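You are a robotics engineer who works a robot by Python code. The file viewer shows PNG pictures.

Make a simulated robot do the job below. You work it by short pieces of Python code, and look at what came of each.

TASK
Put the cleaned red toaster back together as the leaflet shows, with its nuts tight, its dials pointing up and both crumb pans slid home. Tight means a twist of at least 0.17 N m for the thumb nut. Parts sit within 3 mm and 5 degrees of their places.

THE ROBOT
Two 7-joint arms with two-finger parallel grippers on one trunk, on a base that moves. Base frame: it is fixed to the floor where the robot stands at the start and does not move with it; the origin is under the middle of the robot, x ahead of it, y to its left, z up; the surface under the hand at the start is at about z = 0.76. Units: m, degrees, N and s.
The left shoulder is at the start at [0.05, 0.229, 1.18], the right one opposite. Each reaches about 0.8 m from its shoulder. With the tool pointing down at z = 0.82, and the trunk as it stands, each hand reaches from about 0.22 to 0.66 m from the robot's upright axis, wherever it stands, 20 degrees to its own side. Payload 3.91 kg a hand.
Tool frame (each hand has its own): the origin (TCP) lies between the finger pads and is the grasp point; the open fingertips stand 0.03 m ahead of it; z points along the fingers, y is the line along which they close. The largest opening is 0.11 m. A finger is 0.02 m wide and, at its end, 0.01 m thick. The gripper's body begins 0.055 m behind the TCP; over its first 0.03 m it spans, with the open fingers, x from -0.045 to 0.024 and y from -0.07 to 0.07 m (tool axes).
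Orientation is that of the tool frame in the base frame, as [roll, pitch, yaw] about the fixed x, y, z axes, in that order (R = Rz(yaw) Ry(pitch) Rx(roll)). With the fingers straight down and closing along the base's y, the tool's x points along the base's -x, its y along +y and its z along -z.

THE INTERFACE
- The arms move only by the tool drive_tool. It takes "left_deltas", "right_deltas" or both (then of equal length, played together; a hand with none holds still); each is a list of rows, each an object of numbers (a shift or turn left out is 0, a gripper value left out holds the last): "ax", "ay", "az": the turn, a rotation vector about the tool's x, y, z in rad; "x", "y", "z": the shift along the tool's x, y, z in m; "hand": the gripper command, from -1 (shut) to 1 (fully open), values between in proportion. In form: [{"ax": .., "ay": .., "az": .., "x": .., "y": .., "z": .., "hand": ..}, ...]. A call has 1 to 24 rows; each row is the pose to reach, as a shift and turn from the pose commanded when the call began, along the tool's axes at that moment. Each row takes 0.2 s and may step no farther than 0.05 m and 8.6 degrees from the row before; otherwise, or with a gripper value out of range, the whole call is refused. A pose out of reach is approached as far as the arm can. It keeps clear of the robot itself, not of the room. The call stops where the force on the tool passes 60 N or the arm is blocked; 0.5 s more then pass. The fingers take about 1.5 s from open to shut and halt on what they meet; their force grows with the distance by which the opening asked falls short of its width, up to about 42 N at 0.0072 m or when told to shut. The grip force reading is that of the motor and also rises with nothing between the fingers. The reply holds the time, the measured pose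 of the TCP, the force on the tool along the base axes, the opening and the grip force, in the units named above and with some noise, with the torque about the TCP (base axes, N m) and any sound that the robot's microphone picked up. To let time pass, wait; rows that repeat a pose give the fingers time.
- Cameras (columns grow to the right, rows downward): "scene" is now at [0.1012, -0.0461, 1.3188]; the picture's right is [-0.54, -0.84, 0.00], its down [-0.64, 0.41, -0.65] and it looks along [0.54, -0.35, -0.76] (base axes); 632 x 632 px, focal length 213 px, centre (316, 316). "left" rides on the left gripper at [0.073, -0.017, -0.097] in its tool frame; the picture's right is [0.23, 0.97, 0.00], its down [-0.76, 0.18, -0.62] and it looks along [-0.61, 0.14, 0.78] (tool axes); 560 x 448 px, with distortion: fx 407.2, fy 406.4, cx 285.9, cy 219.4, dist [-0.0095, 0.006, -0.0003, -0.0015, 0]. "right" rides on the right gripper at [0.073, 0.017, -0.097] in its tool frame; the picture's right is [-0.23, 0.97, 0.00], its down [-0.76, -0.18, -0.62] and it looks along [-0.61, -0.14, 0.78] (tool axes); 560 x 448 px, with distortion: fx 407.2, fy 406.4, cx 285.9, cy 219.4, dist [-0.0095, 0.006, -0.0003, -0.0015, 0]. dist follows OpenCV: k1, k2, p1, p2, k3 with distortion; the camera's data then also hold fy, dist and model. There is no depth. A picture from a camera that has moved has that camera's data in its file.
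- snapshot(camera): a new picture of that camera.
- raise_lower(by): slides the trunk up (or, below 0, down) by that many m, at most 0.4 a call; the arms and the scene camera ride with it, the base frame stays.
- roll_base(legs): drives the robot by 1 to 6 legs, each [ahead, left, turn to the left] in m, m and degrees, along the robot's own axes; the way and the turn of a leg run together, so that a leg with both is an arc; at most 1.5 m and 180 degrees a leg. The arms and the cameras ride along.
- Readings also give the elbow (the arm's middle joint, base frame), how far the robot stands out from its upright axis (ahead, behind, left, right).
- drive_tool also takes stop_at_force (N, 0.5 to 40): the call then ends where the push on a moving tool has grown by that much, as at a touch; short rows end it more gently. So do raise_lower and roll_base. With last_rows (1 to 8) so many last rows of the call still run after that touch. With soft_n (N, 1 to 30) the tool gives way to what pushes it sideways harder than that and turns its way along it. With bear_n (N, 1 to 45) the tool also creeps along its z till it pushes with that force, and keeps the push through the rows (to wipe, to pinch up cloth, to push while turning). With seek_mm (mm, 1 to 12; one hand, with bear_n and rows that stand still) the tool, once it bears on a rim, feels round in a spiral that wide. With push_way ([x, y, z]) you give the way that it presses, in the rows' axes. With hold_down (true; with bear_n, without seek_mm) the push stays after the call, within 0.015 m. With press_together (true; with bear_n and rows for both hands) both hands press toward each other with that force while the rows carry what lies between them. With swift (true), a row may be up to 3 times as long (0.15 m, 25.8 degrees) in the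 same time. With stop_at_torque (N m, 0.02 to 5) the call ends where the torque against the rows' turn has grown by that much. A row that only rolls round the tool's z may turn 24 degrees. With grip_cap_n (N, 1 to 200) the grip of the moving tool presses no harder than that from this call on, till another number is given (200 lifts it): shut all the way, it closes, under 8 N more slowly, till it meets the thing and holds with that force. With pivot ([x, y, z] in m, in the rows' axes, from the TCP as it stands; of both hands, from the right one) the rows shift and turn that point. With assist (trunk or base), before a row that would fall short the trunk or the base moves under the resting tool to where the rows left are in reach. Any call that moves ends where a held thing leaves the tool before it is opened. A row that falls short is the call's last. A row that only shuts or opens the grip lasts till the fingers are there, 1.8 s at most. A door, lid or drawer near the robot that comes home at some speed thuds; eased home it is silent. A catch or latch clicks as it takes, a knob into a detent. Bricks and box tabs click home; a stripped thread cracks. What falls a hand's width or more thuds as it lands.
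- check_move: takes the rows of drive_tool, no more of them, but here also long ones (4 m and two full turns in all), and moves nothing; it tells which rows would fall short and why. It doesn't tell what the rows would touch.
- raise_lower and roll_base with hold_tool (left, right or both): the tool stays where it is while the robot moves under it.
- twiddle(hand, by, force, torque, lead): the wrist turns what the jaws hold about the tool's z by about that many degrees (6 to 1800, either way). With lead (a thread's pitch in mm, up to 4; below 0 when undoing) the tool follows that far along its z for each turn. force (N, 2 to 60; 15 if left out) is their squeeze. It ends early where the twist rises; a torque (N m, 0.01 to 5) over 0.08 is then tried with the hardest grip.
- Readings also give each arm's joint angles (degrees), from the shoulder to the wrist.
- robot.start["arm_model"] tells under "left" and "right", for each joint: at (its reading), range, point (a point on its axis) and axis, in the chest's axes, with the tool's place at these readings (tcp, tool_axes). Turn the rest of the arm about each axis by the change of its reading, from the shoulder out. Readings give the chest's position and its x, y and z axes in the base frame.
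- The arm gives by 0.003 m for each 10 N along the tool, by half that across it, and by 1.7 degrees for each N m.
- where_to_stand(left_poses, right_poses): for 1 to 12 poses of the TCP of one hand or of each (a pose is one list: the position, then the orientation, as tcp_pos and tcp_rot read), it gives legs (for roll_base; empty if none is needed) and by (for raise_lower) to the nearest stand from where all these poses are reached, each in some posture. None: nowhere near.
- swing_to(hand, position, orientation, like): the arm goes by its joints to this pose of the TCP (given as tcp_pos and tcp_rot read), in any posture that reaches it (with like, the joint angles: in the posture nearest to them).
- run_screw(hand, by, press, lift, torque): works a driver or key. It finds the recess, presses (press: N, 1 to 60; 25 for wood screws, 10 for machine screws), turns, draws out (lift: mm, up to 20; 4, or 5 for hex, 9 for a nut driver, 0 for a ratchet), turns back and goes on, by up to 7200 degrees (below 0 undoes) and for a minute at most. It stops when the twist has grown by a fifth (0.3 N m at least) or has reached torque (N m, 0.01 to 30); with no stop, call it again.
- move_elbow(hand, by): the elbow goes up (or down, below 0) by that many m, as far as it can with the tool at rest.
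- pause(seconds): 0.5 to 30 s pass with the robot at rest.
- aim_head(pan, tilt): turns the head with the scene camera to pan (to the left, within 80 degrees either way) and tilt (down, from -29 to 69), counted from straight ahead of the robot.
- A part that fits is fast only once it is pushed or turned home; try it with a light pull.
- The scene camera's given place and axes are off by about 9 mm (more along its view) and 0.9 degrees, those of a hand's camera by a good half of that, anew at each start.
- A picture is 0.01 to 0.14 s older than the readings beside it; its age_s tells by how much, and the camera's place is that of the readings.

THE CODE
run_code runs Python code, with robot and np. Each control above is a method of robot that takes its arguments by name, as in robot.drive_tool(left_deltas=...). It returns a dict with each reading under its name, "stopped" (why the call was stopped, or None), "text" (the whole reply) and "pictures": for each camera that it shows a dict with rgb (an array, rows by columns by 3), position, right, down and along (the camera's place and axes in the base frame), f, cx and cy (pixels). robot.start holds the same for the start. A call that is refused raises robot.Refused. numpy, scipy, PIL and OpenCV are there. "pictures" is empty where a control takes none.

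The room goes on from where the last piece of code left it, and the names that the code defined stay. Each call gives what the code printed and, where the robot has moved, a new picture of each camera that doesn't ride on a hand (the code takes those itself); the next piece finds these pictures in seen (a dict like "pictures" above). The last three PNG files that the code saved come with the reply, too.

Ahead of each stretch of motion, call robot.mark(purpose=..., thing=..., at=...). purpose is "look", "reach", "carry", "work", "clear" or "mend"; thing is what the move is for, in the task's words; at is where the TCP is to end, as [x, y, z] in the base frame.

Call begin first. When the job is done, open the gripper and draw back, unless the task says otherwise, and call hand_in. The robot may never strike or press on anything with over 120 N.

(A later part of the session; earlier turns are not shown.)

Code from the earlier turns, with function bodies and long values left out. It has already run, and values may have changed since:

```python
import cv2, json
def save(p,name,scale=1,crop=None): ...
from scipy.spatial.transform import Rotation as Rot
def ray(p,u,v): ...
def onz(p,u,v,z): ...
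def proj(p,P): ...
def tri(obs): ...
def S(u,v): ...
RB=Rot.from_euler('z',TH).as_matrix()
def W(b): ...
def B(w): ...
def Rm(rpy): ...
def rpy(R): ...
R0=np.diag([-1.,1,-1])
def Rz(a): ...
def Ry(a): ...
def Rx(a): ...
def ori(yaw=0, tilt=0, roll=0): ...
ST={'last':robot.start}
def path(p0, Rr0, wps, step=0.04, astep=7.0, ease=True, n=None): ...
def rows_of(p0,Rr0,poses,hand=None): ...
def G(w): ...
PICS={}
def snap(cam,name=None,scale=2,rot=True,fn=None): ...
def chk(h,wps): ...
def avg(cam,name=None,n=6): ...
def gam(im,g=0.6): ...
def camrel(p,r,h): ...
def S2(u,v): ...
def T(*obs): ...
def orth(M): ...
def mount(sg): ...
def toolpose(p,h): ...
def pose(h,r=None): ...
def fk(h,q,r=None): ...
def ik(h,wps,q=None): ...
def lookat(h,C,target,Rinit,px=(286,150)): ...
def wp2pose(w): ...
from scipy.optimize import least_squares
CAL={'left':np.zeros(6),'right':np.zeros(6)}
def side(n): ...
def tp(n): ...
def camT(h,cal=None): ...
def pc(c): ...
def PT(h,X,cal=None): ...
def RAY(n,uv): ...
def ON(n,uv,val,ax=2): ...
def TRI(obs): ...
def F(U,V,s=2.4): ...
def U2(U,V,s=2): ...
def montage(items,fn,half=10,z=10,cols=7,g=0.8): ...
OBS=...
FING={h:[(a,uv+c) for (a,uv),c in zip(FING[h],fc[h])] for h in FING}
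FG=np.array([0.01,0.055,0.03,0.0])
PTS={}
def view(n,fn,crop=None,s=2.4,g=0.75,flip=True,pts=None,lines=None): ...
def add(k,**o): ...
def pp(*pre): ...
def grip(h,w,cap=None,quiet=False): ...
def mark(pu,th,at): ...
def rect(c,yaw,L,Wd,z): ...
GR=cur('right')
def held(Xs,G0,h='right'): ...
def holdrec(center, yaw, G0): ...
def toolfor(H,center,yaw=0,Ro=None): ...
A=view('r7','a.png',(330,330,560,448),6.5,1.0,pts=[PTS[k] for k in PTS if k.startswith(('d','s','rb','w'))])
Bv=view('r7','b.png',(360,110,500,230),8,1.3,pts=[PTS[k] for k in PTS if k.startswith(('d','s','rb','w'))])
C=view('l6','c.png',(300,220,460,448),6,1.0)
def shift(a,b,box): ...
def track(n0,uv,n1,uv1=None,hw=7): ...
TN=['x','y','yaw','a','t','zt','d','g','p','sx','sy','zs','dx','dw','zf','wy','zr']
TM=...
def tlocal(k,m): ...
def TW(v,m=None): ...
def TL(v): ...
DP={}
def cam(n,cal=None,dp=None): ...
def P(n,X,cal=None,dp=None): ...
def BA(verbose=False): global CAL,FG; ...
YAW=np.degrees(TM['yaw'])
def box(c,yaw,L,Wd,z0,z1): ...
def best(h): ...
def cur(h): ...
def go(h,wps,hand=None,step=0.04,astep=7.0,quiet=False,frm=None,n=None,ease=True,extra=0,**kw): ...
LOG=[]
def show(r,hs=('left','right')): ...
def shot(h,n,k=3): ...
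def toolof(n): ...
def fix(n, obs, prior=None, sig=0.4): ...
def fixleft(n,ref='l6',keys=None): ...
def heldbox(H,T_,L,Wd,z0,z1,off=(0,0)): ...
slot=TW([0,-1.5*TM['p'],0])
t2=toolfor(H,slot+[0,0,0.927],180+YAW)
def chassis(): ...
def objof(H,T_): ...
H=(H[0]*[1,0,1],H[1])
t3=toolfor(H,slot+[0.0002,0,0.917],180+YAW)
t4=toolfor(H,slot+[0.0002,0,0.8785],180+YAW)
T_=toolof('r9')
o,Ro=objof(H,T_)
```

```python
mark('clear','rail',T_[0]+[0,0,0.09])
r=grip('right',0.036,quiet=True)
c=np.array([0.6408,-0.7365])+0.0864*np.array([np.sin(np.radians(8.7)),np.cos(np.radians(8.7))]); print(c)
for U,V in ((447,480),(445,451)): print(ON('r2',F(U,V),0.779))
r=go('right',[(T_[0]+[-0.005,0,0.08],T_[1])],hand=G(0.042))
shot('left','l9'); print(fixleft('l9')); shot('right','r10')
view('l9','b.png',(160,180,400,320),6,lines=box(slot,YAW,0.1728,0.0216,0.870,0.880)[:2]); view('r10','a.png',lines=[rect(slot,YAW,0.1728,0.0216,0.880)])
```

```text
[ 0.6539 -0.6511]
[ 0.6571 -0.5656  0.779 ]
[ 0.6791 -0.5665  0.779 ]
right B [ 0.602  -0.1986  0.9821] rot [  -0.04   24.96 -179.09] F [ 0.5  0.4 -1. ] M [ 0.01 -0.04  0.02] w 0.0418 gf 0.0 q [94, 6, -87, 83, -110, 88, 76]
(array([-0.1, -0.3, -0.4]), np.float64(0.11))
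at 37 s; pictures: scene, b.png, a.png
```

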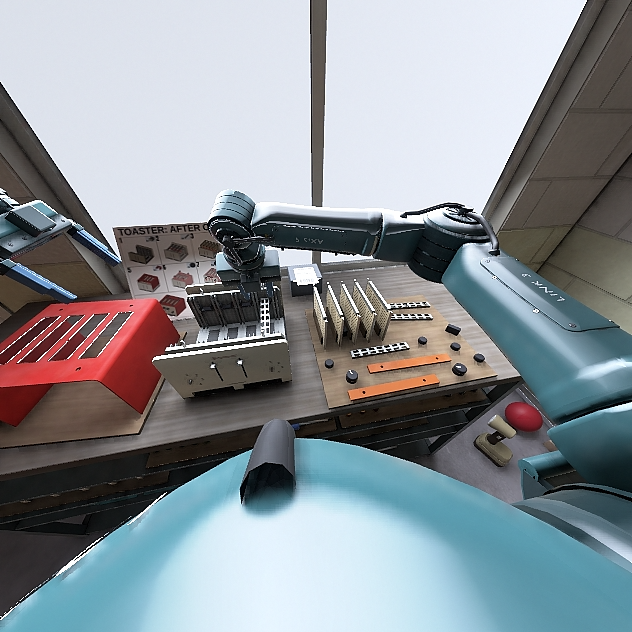

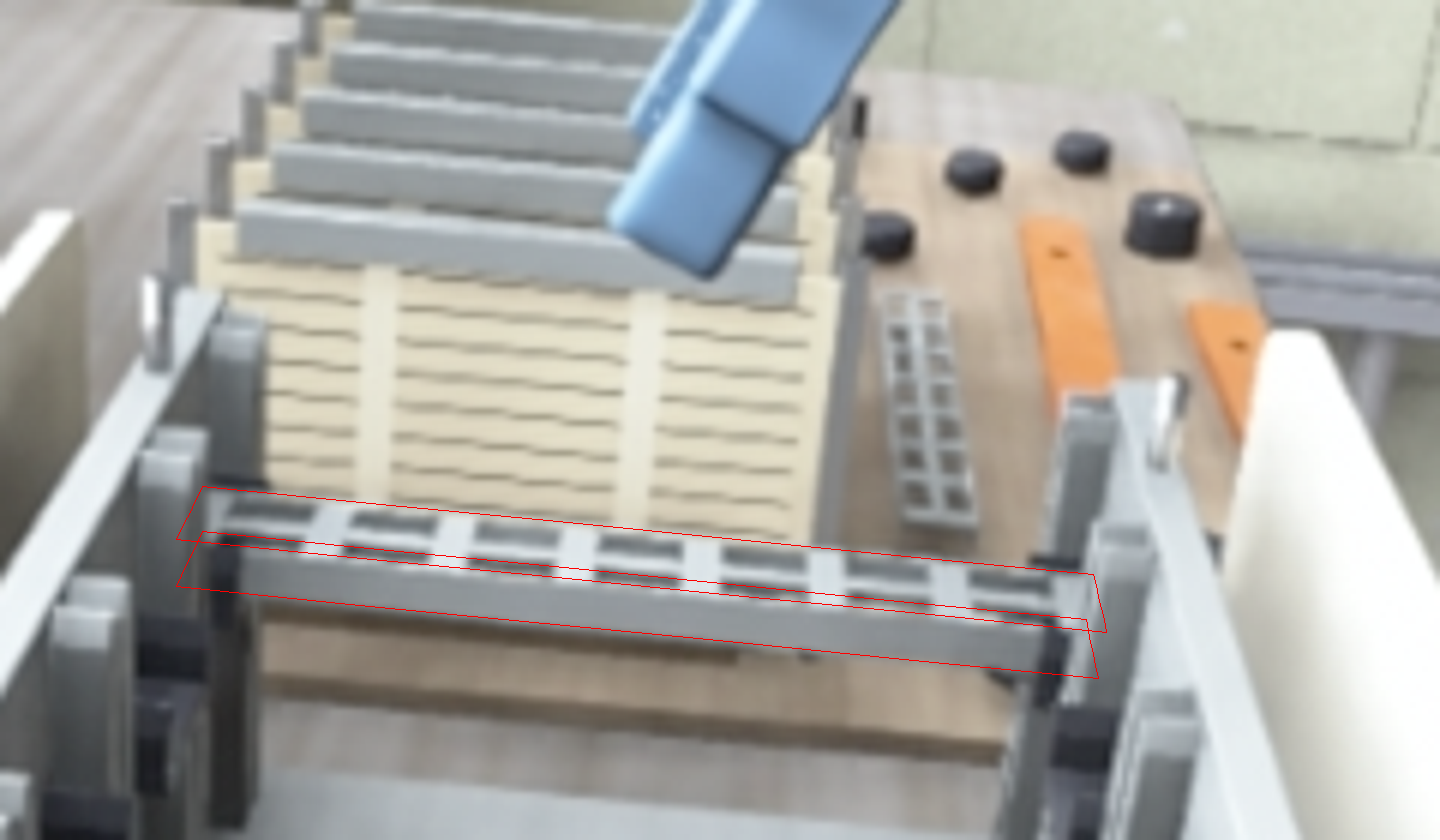

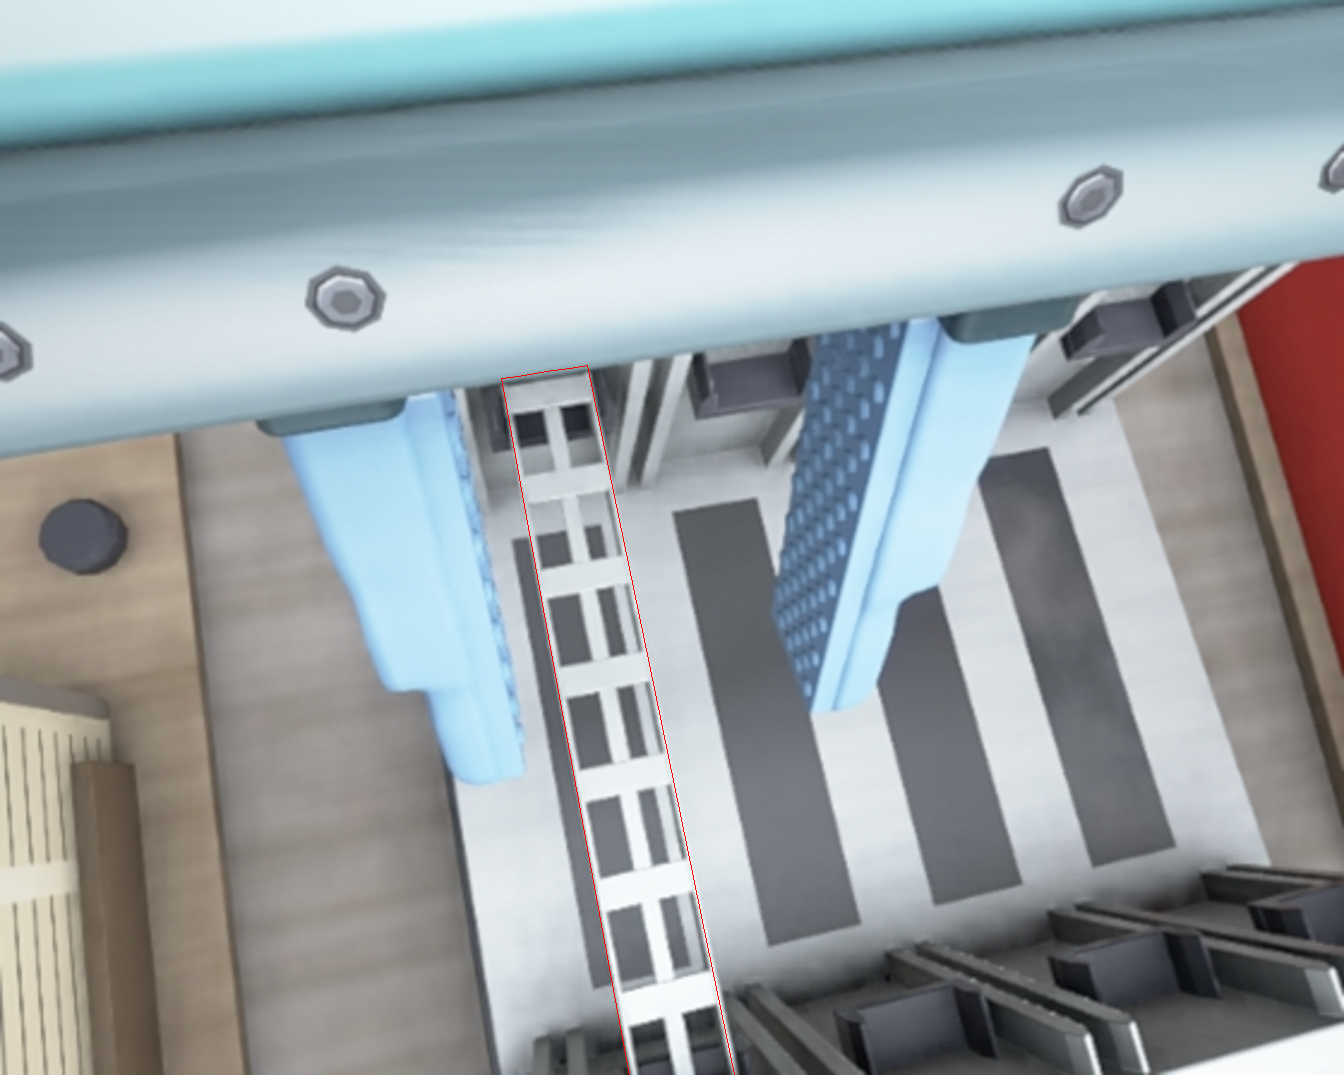

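```python
print(TRI({'r2':F(346,457),'r1':U2(634,509)}));print(TRI({'r2':F(228,480),'r1':U2(709,494)}));print(TRI({'r7':F(70,704),'r1':U2(949,452)}))
A=view('r1','a.png',(290,160,510,300),6,0.7,flip=False)
Bv=view('l6','b.png',(180,170,320,300),9,0.9)
C=view('r7','c.png',(0,270,130,448),6,0.9)
```

```text
(array([ 0.5775, -0.5355,  0.8826]), {'r2': array([-0. ,  0.2]), 'r1': array([ 0. , -0.1])})
(array([ 0.5738, -0.491 ,  0.8841]), {'r2': array([0. , 0.4]), 'r1': array([ 0. , -0.3])})
(array([ 0.5728, -0.3564,  0.8829]), {'r7': array([ 1.7, -1.3]), 'r1': array([ 0.9, -0.9])})
at 37 s; pictures: a.png, b.png, c.png
```

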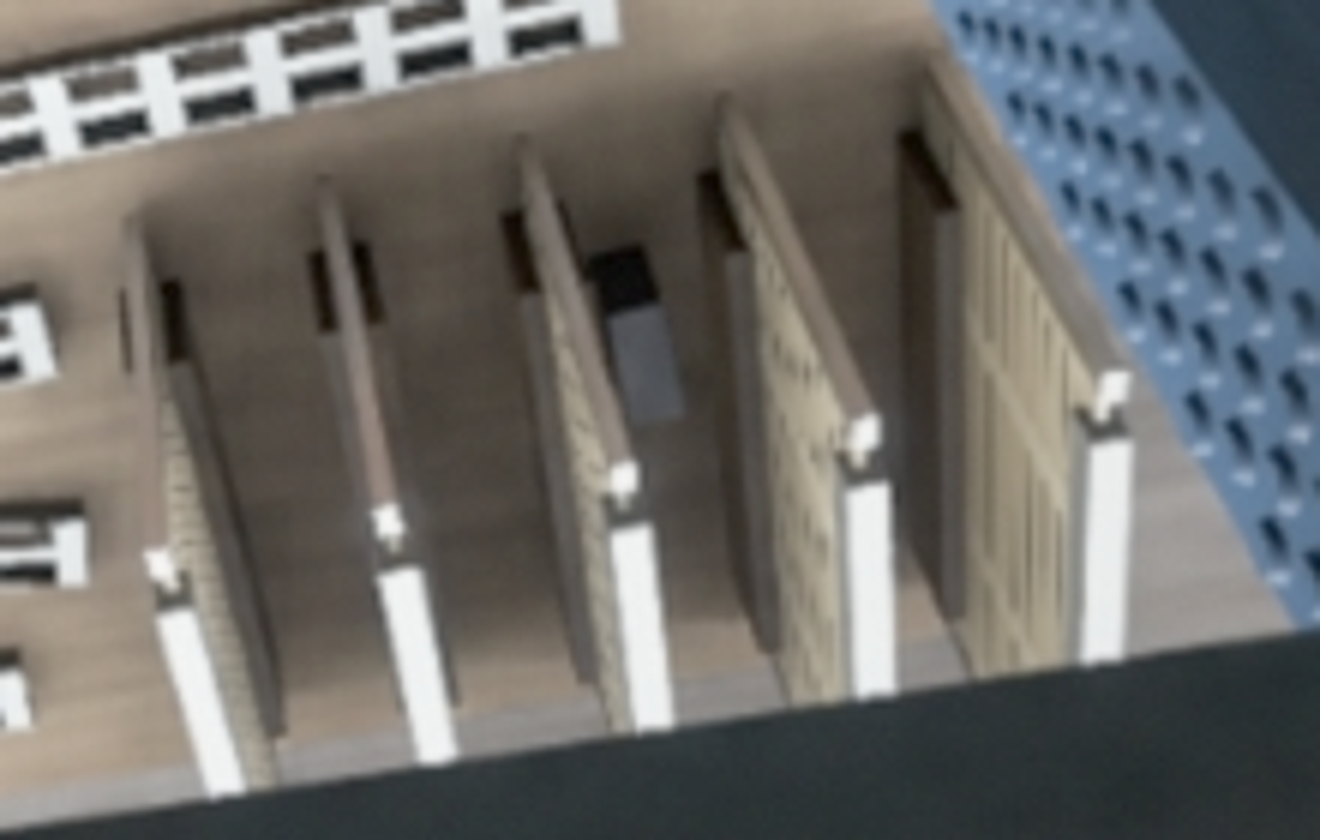

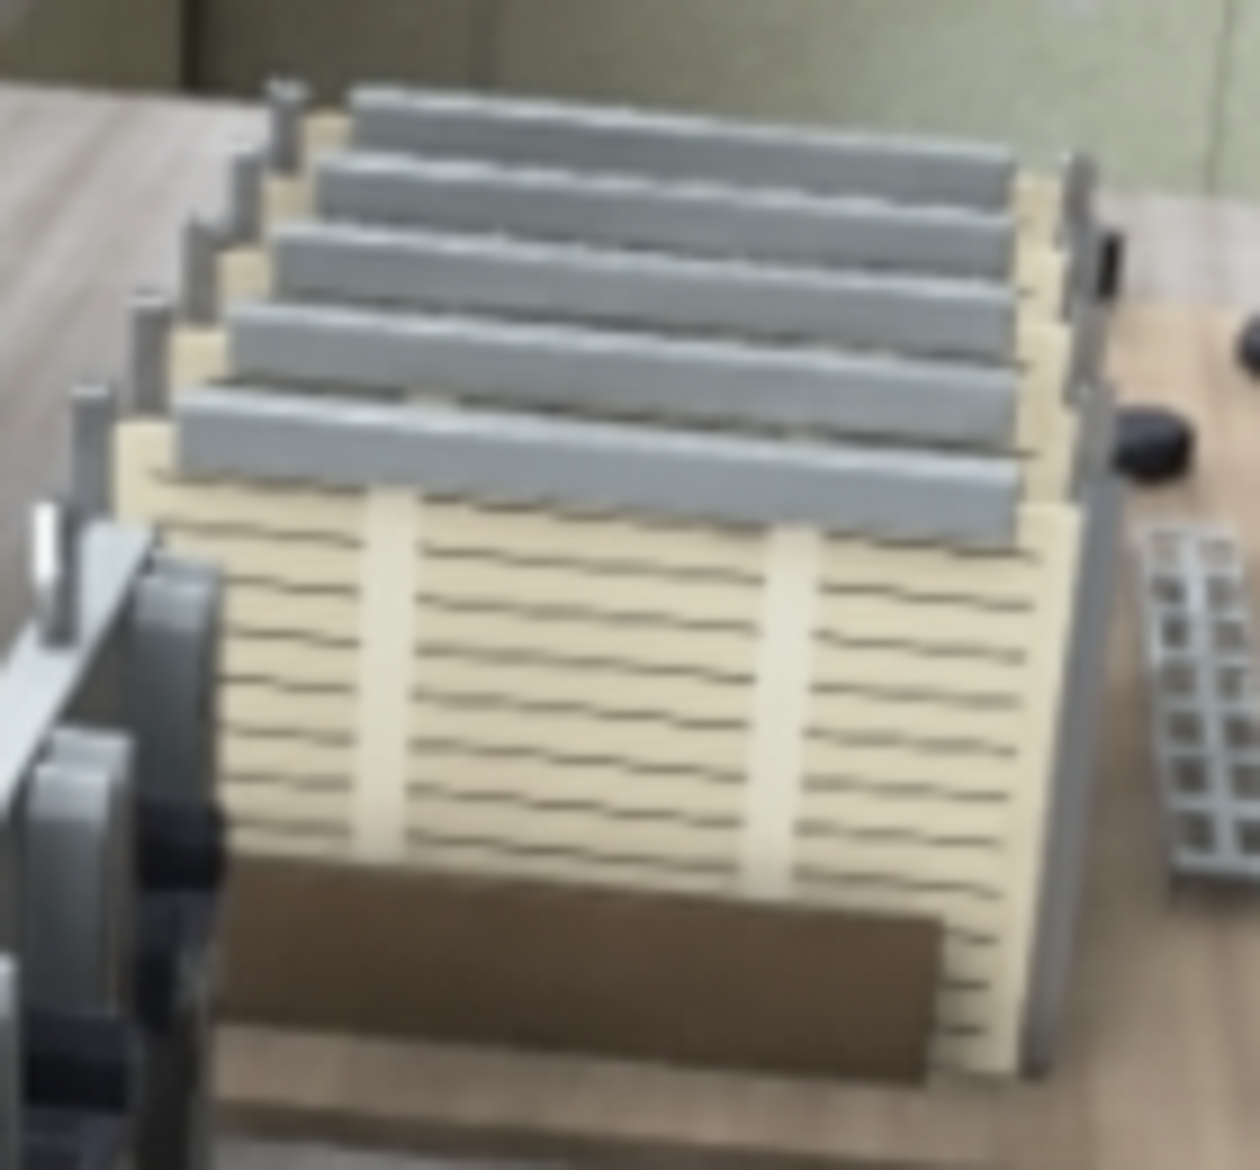

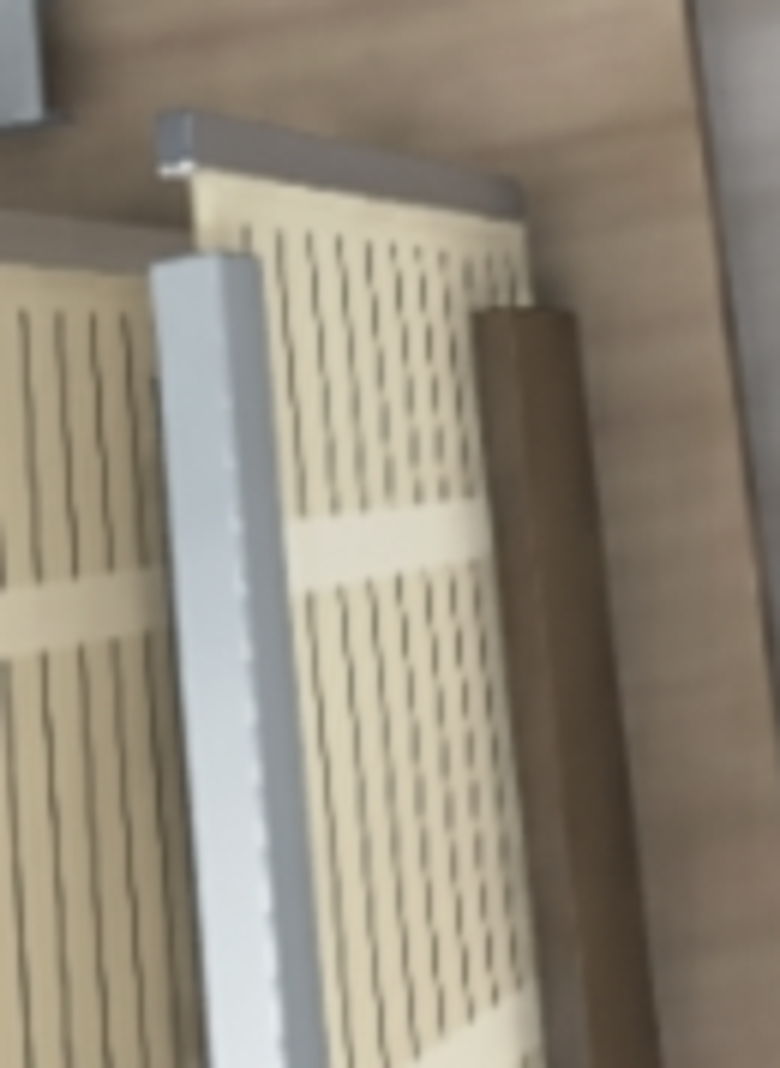

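```python
T9=toolof('r9'); Rt=RB.T@T9[1]
def I(U,V): return np.array([560,448])-np.array([U/6+160,V/6+180])
for lab,uv,dy in [('tip-x',(645,652),0.015),('tip+x',(555,605),0.015),('rail',(970,410),0.06),('rail2',(1030,325),0.06),('box',(1070,345),0.03),('box',(1180,215),0.03),('teal',(1040,295),0.06),('teal',(1118,165),0.06),('ring',(1225,10),0.0)]:
    print(lab,Rt.T@(ON('l8',I(*uv),T9[0][1]+dy,1)-T9[0]))
for nm,tg_,yw,tl in [('r3',[0.6532,-0.645,0.803],80.9,-18),('r4',[0.709,-0.67,0.803],85.8,-25),('r4',[0.709,-0.67,0.803],85.8,-18)]:
    wp=[([0.6,-0.45,0.99],ori(140,tl)),(np.array(tg_)+[0,0,0.15],ori(yw,tl)),(tg_,ori(yw,tl))]
    print(nm,ik('right',wp)); chk('right',wp)
```

```text
tip-x [-0.0099 -0.0149  0.0316]
tip+x [ 0.0091 -0.0147  0.0317]
rail [-0.0202 -0.0607 -0.0579]
rail2 [-0.0203 -0.0608 -0.0747]
box [-0.037  -0.0309 -0.0656]
box [-0.0394 -0.0311 -0.0941]
teal [-0.0188 -0.0608 -0.0797]
teal [-0.0172 -0.0609 -0.1031]
ring [-0.0348 -0.0013 -0.1214]
r3 [  77.   39.  -90.   55. -110.   86.  119.]
every row is in reach
r4 [  77.   15.  -90.    9. -114.   78.   94.]
every row is in reach
r4 [  78.   16.  -87.    6. -109.   77.   88.]
every row is in reach
at 37 s; pictures: scene
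```

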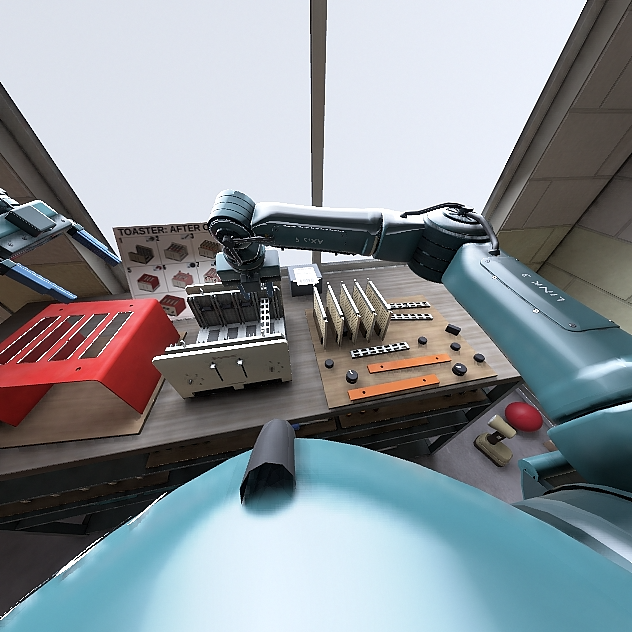

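```python
def rail_pick(c,yw,tl=-20,via=None):
    d=np.array([np.cos(np.radians(yw)),np.sin(np.radians(yw))])
    tg=np.r_[np.array(c)+d*0.0075,0.8028]; Rg=ori(yw,tl)
    mark('reach','rail',tg)
    go('right',[([0.60,-0.45,0.985],ori(135,tl)),(tg+[-0.015,-0.005,0.14],ori(yw+8,tl)),(tg+[0,0,0.03],Rg)],hand=G(0.042),step=0.045,astep=7.8,quiet=True)
    go('right',[(tg,Rg)],step=0.015,quiet=True)
    grip('right',0,cap=35)
    G0=cur('right'); H=holdrec([c[0],c[1],0.779],yw,G0); Rt=RB.T@G0[1]
    return (H[0]*[1,0,1],Rt.T@Rz(yw)),G0
def rail_carry(H,G0,k,tl=-20):
    global slot
    slot=TW([0,(k-1.5)*TM['p'],0])
    mark('carry','rail',toolfor(H,slot+[0,0,0.88],180+YAW)[0])
    go('right',[(G0[0]+[0,-0.003,0.06],G0[1]),(G0[0]+[-0.02,0.0,0.15],ori(100,tl)),([0.6,-0.45,0.99],ori(135,tl)),toolfor(H,slot+[0,-0.01,0.965],178+YAW),toolfor(H,slot+[0,0,0.927],180+YAW)],step=0.046,astep=7.9,extra=0)
NI=[20]
def look2(H,L,Wd,z0,z1,crop=(130,190,430,360),s=5):
    NI[0]+=1; nr,nl=f'r{NI[0]}',f'l{NI[0]}'
    shot('right',nr);shot('left',nl);print(nl,fixleft(nl))
    T_=toolof(nr); o,Ro=objof(H,T_); print('held at',TL(o),rpy(Ro))
    hb=heldbox(H,T_,L,Wd,z0,z1)
    view(nl,'b.png',crop,s,lines=hb+chassis()[:2]); view(nr,'c.png',lines=chassis()+hb[1:2])
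    return nr,nl,T_
H,G0=rail_pick([0.6545,-0.6513],80.9)
rail_carry(H,G0,1)
nr,nl,T_=look2(H,0.1728,0.0216,-0.01,0)
```

```text
right B [ 0.6561 -0.6459  0.8009] rot [-0.25 20.09 81.09] F [-0.2  0.1  0.1] M [-0.    0.01 -0.01] w 0.0208 gf 32.8 q [76, 37, -89, 54, -113, 86, 119]
right B [ 0.607  -0.1466  0.9503] rot [  -0.28   19.75 -178.78] F [ 0.6  0.8 -0.3] M [-0.    0.01  0.05] w 0.0208 gf 33.0 q [92, -5, -88, 68, -108, 86, 72]
l21 (array([-0.3, -0.6, -0.9]), np.float64(0.21))
held at [ 0.001  -0.0263  0.9284] [  -0.0254   -0.3475 -178.9663]
at 47 s; pictures: scene, b.png, c.png
```

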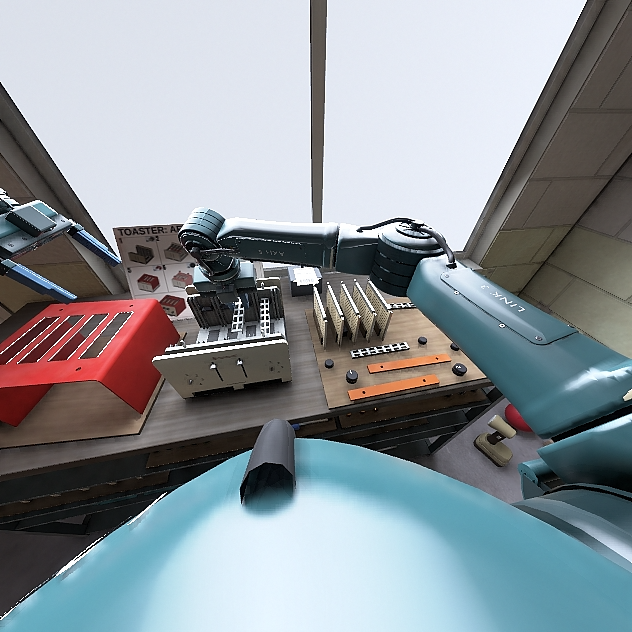

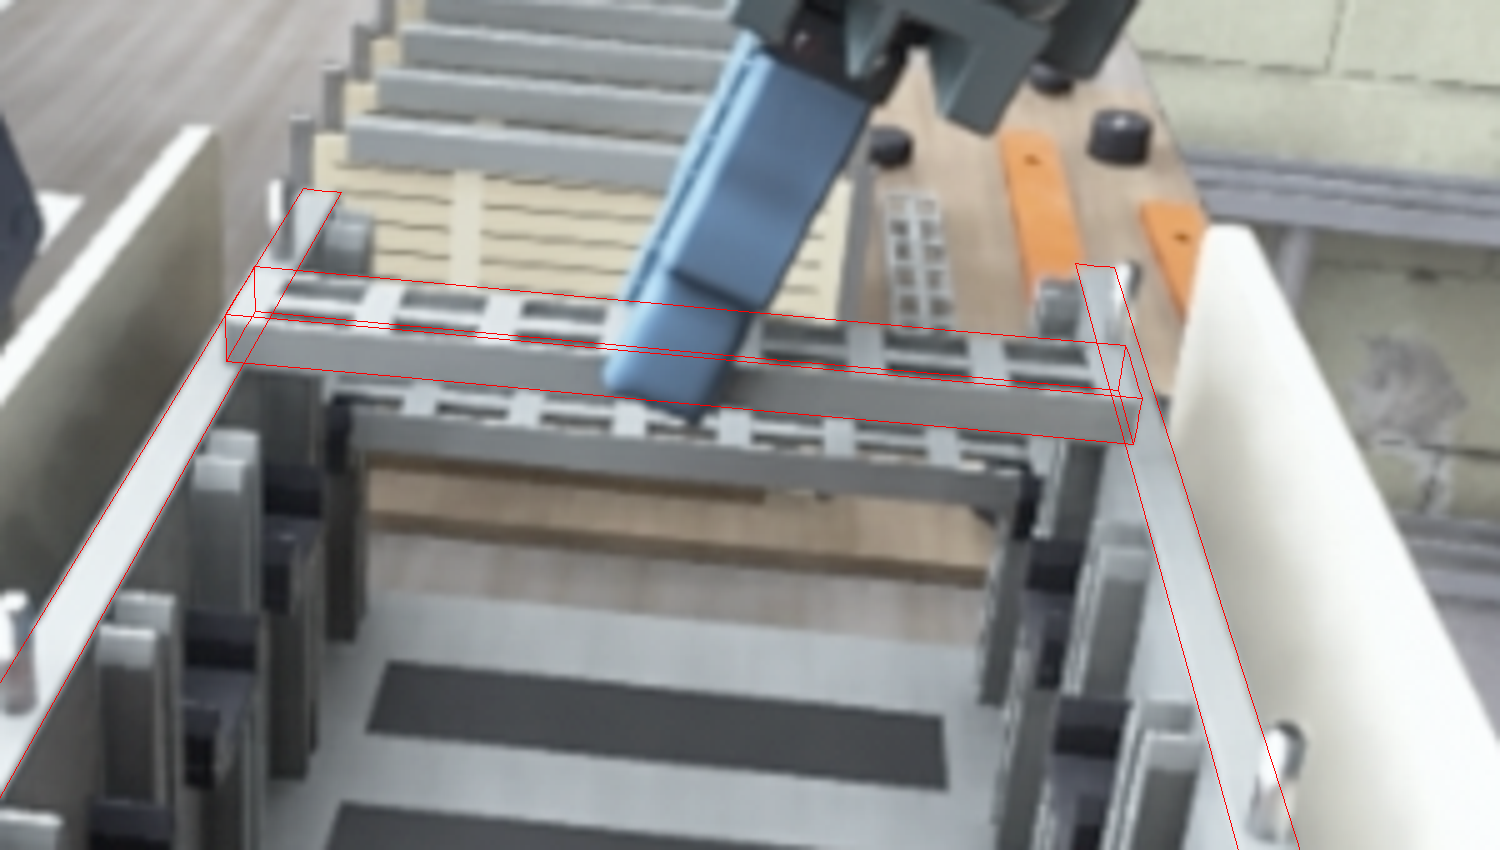

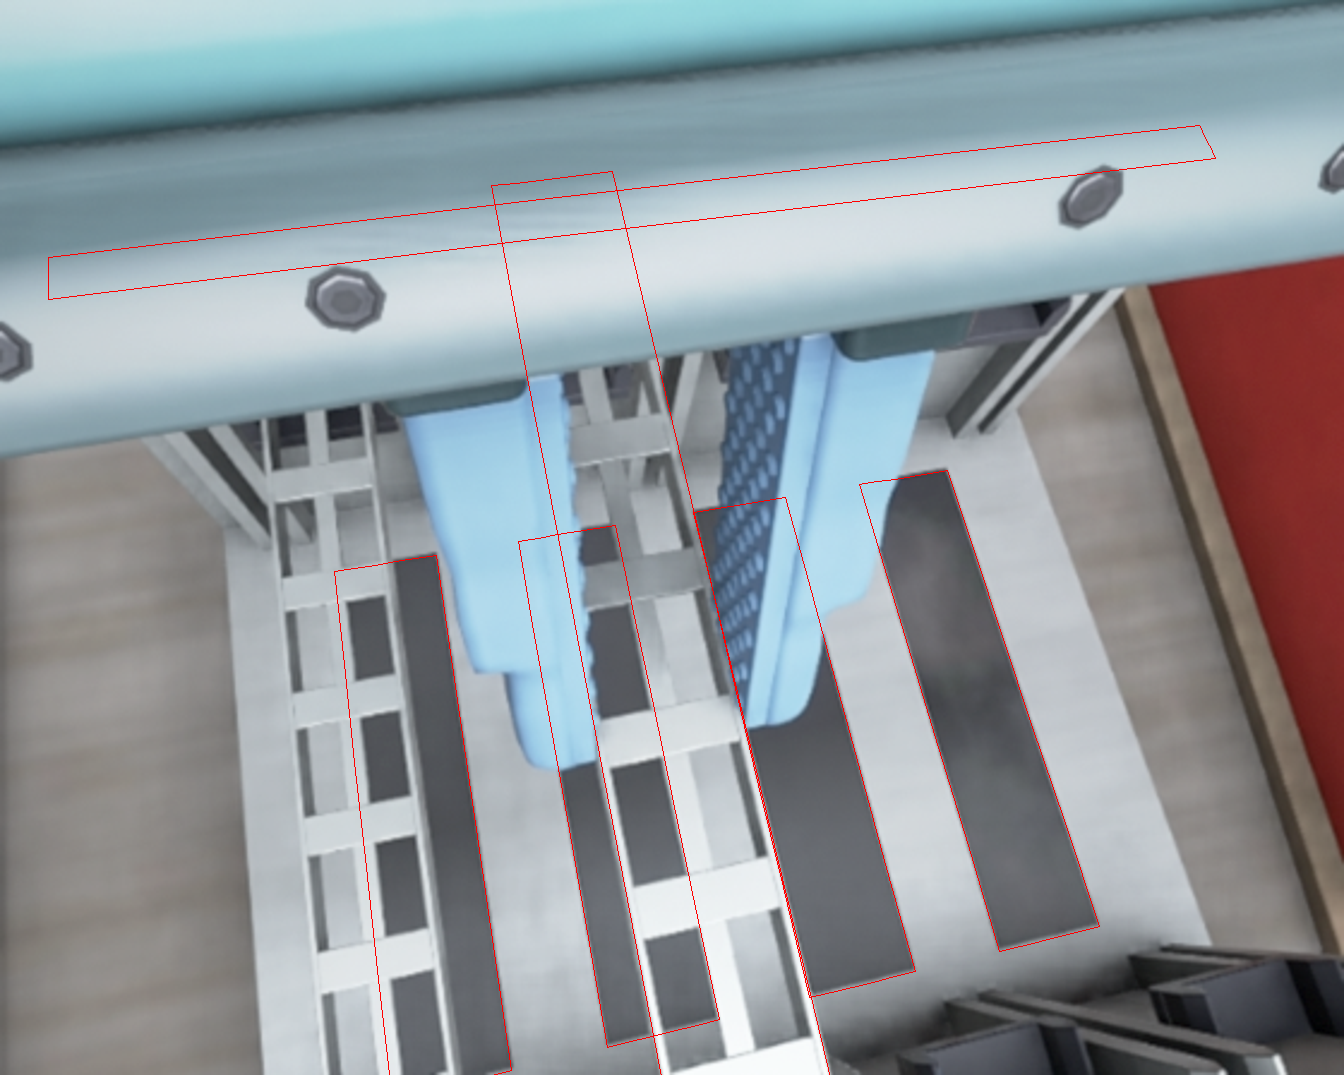

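```python
def rail_down(H,T_,dx=0,dy=0):
    t3=toolfor(H,slot+[dx,dy,0.917],180+YAW); t4=toolfor(H,slot+[dx,dy,0.8785],180+YAW)
    r=go('right',[t3,t4],frm=T_,step=0.008,stop_at_force=4)
    T2=cur('right'); o,Ro=objof(H,T2); print(TL(o),rpy(Ro)); return T2,o,r
T_,o,r=rail_down(H,T_,0.0002)
nr,nl,T_=look2(H,0.1728,0.0216,-0.01,0)
```

```text
STOPPED: stopped in row 8 (right hand): the force on the tool changed by as much as was asked; the commanded pose now lies on the row's line, as far along as the tool got
right B [ 0.6051 -0.1473  0.9024] rot [  -0.2    20.2  -178.85] F [-0.7  0.   0.8] M [-0.01 -0.    0.01] w 0.0208 gf 32.8 q [88, -5, -92, 69, -111, 82, 74]
  > stopped in row 8 (right hand): the force on the tool changed by as much as was asked; the commanded pose now lies on the row's line, as far along as the tool got
[-0.0008 -0.027   0.8805] [   0.0425    0.1014 -179.0614]
l22 (array([-0.2, -0.5, -0.5]), np.float64(0.19))
held at [-0.0008 -0.027   0.8805] [   0.0425    0.1014 -179.0614]
at 50 s; pictures: scene, b.png, c.png
```

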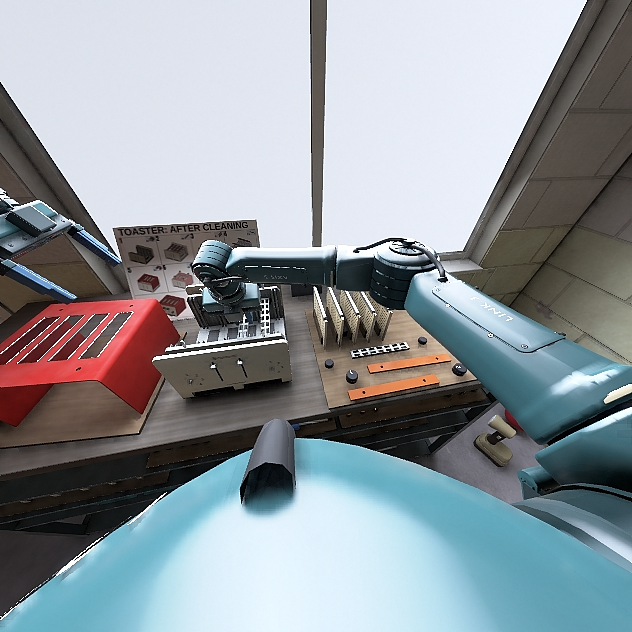

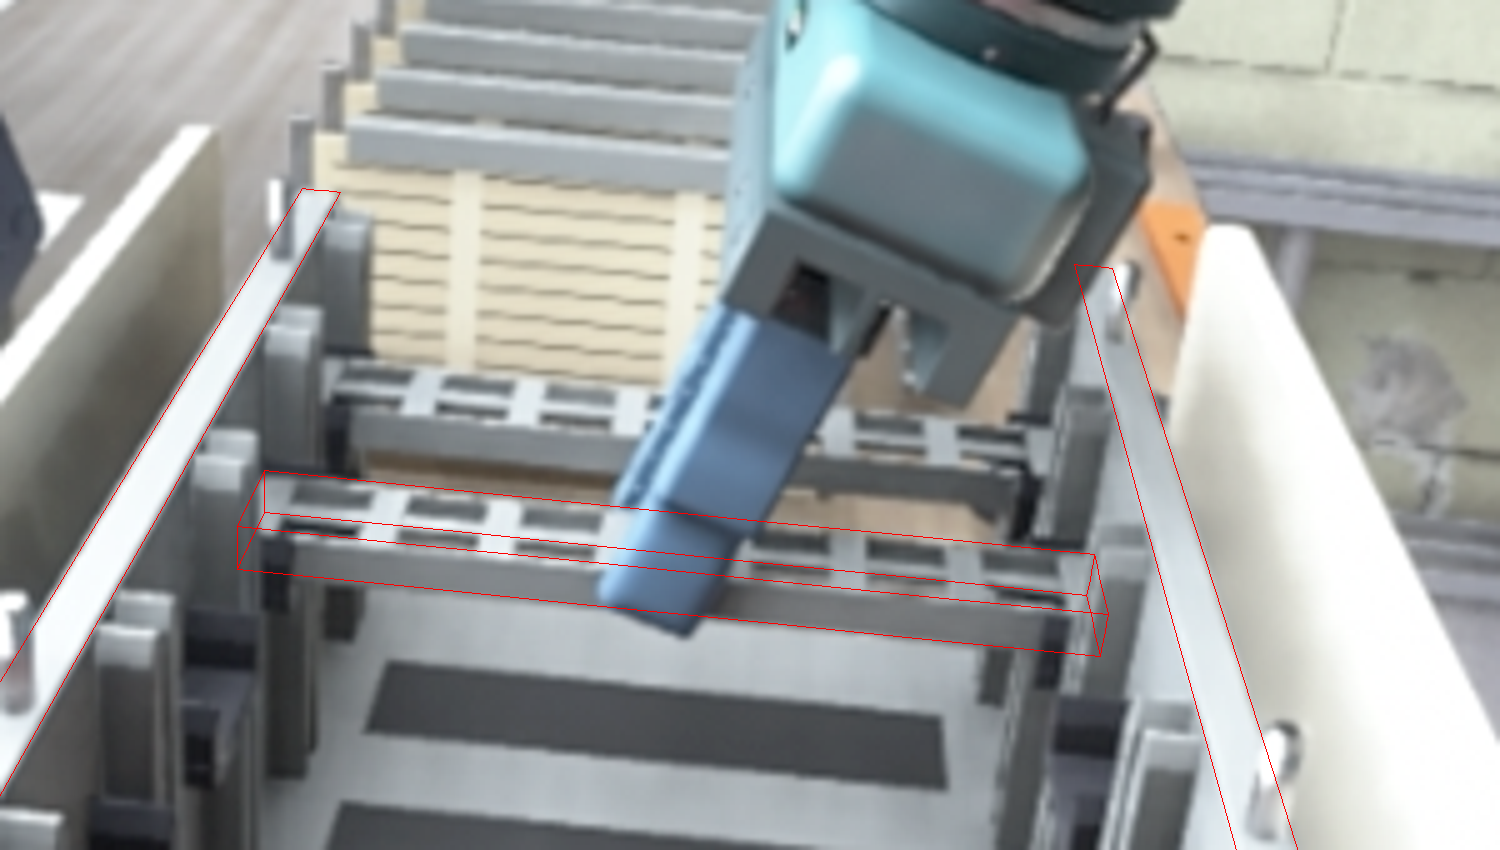

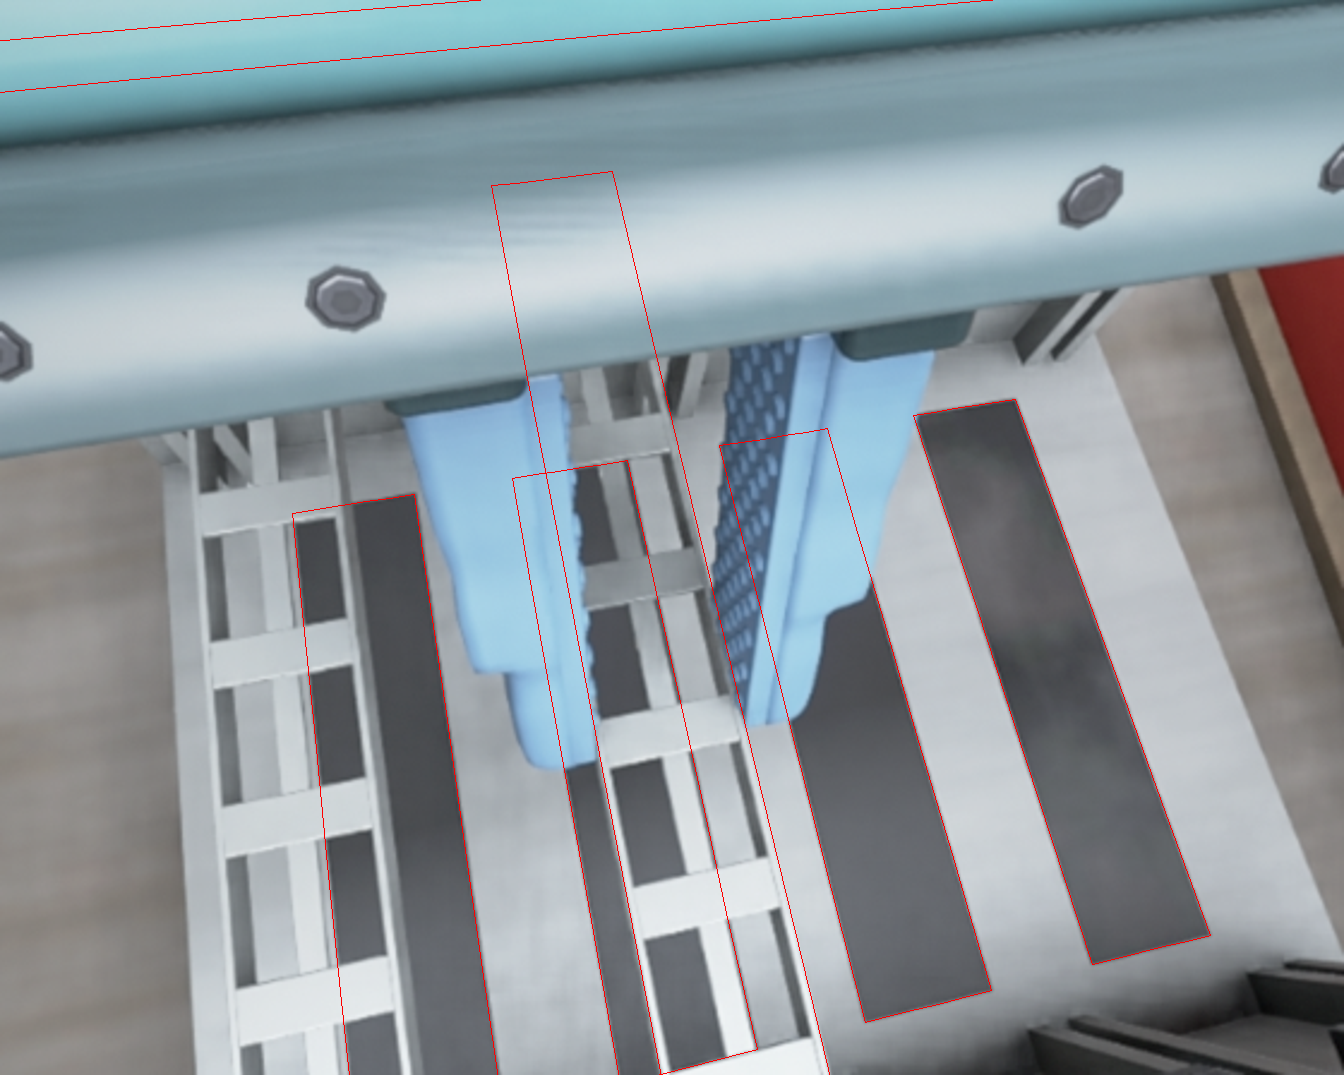

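```python
def rail_pick(c,yw,tl=-20):
    d=np.array([np.cos(np.radians(yw)),np.sin(np.radians(yw))])
    tg=np.r_[np.array(c)+d*0.0075,0.8028]; Rg=ori(yw,tl)
    p0,Rr=cur('right')
    mark('clear','rail',p0+[0,0,0.06]); grip('right',0.036,quiet=True)
    go('right',[(p0+[-0.003,0,0.065],Rr)],hand=G(0.042),quiet=True,n=2)
    mark('reach','rail',tg)
    go('right',[([0.60,-0.45,0.985],ori(135,tl)),(tg+[-0.025,-0.005,0.14],ori(yw+8,tl)),(tg+[0,0,0.03],Rg)],hand=G(0.042),step=0.045,astep=7.8)
    go('right',[(tg,Rg)],step=0.015,quiet=True)
    grip('right',0,cap=35)
    G0=cur('right'); H=holdrec([c[0],c[1],0.779],yw,G0); Rt=RB.T@G0[1]
    return (H[0]*[1,0,1],Rt.T@Rz(yw)),G0
H,G0=rail_pick([0.7103,-0.6782],85.6)
rail_carry(H,G0,2)
nr,nl,T_=look2(H,0.1728,0.0216,-0.01,0)
```

```text
right B [ 0.7097 -0.6708  0.8316] rot [ 0.02 19.67 85.53] F [-0.2  0.5 -0.2] M [-0.01 -0.   -0.01] w 0.0417 gf 0.0 q [81, 22, -90, 20, -110, 82, 96]
right B [ 0.7096 -0.669   0.8105] rot [ 0.02 19.9  85.6 ] F [0.1 0.6 0. ] M [ 0.01  0.01 -0.01] w 0.0209 gf 32.7 q [78, 13, -84, 3, -114, 77, 88]
right B [ 0.6031 -0.0931  0.9552] rot [   0.15   20.25 -179.03] F [-0.4  0.3  0.3] M [-0.01 -0.    0.  ] w 0.0209 gf 33.3 q [92, -16, -89, 54, -108, 85, 70]
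l23 (array([-0.1, -0.4, -0.8]), np.float64(0.28))
held at [0.0018 0.0271 0.9238] [   0.1222    0.35   -179.0714]
at 61 s; pictures: scene, b.png, c.png
```

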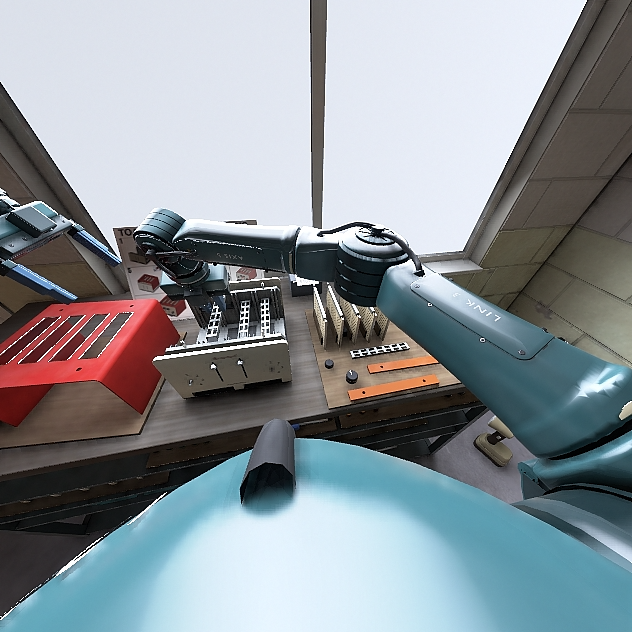

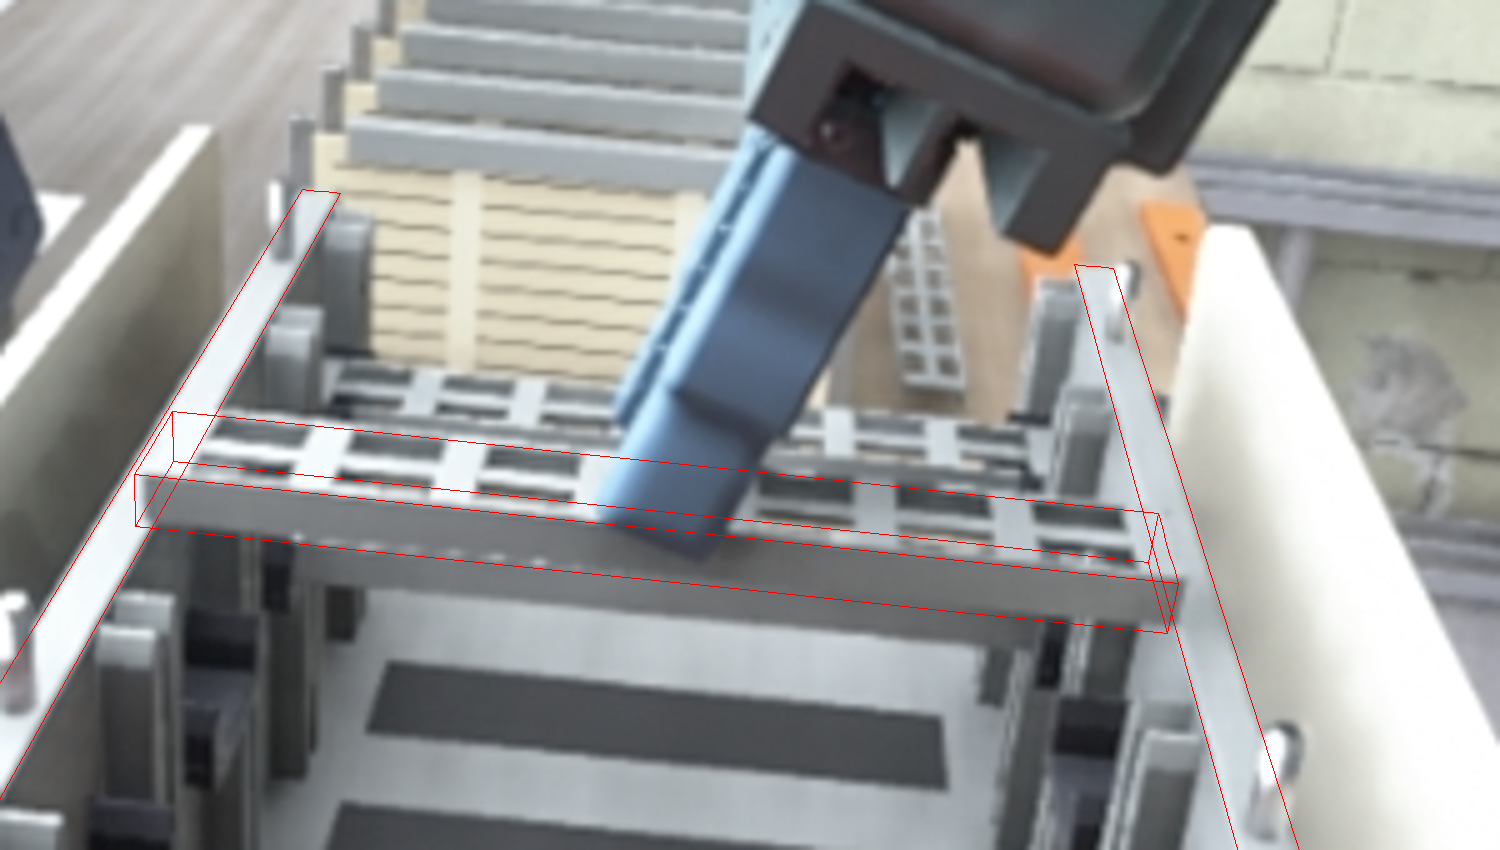

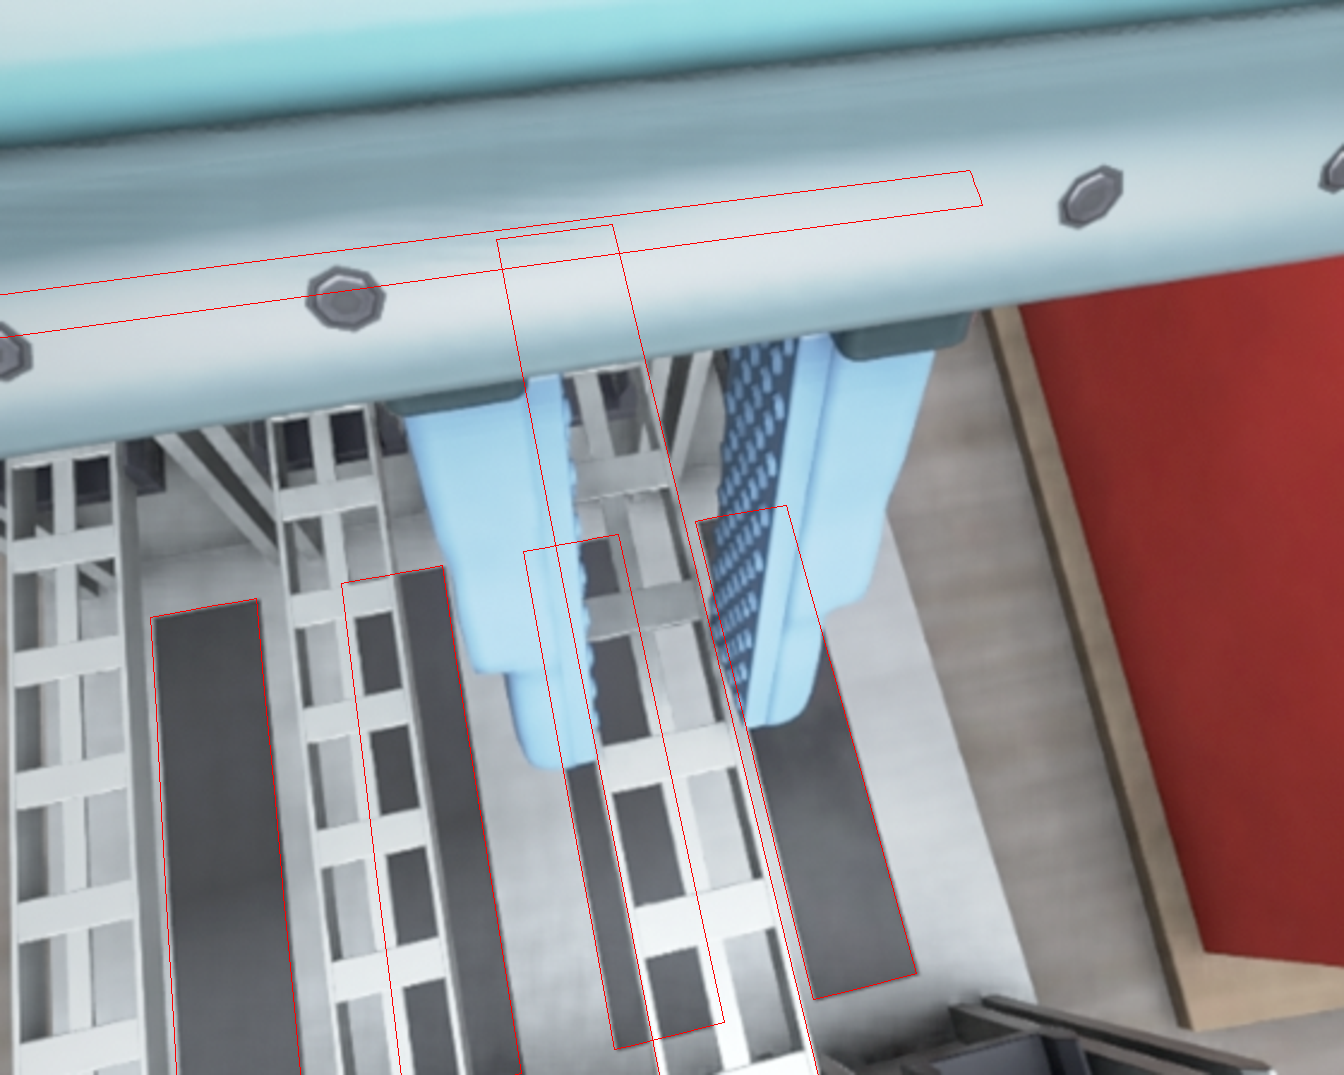

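```python
T_,o,r=rail_down(H,T_,0.0012)
nr,nl,T_=look2(H,0.1728,0.0216,-0.01,0)
A=view('r1','a.png',(250,135,410,210),9,0.8,flip=False)
```

```text
right B [ 0.6019 -0.0935  0.9102] rot [  -0.05   19.72 -179.23] F [-0.3  0.8  1.4] M [ 0.01 -0.01  0.03] w 0.0209 gf 33.4 q [88, -16, -92, 55, -110, 82, 72]
[0.0003 0.0268 0.8787] [  -0.0632   -0.1812 -179.2069]
l24 (array([-0.7, -0.9, -1.3]), np.float64(0.48))
held at [0.0003 0.0268 0.8787] [  -0.0632   -0.1812 -179.2069]
at 64 s; pictures: scene, b.png, c.png, a.png
```

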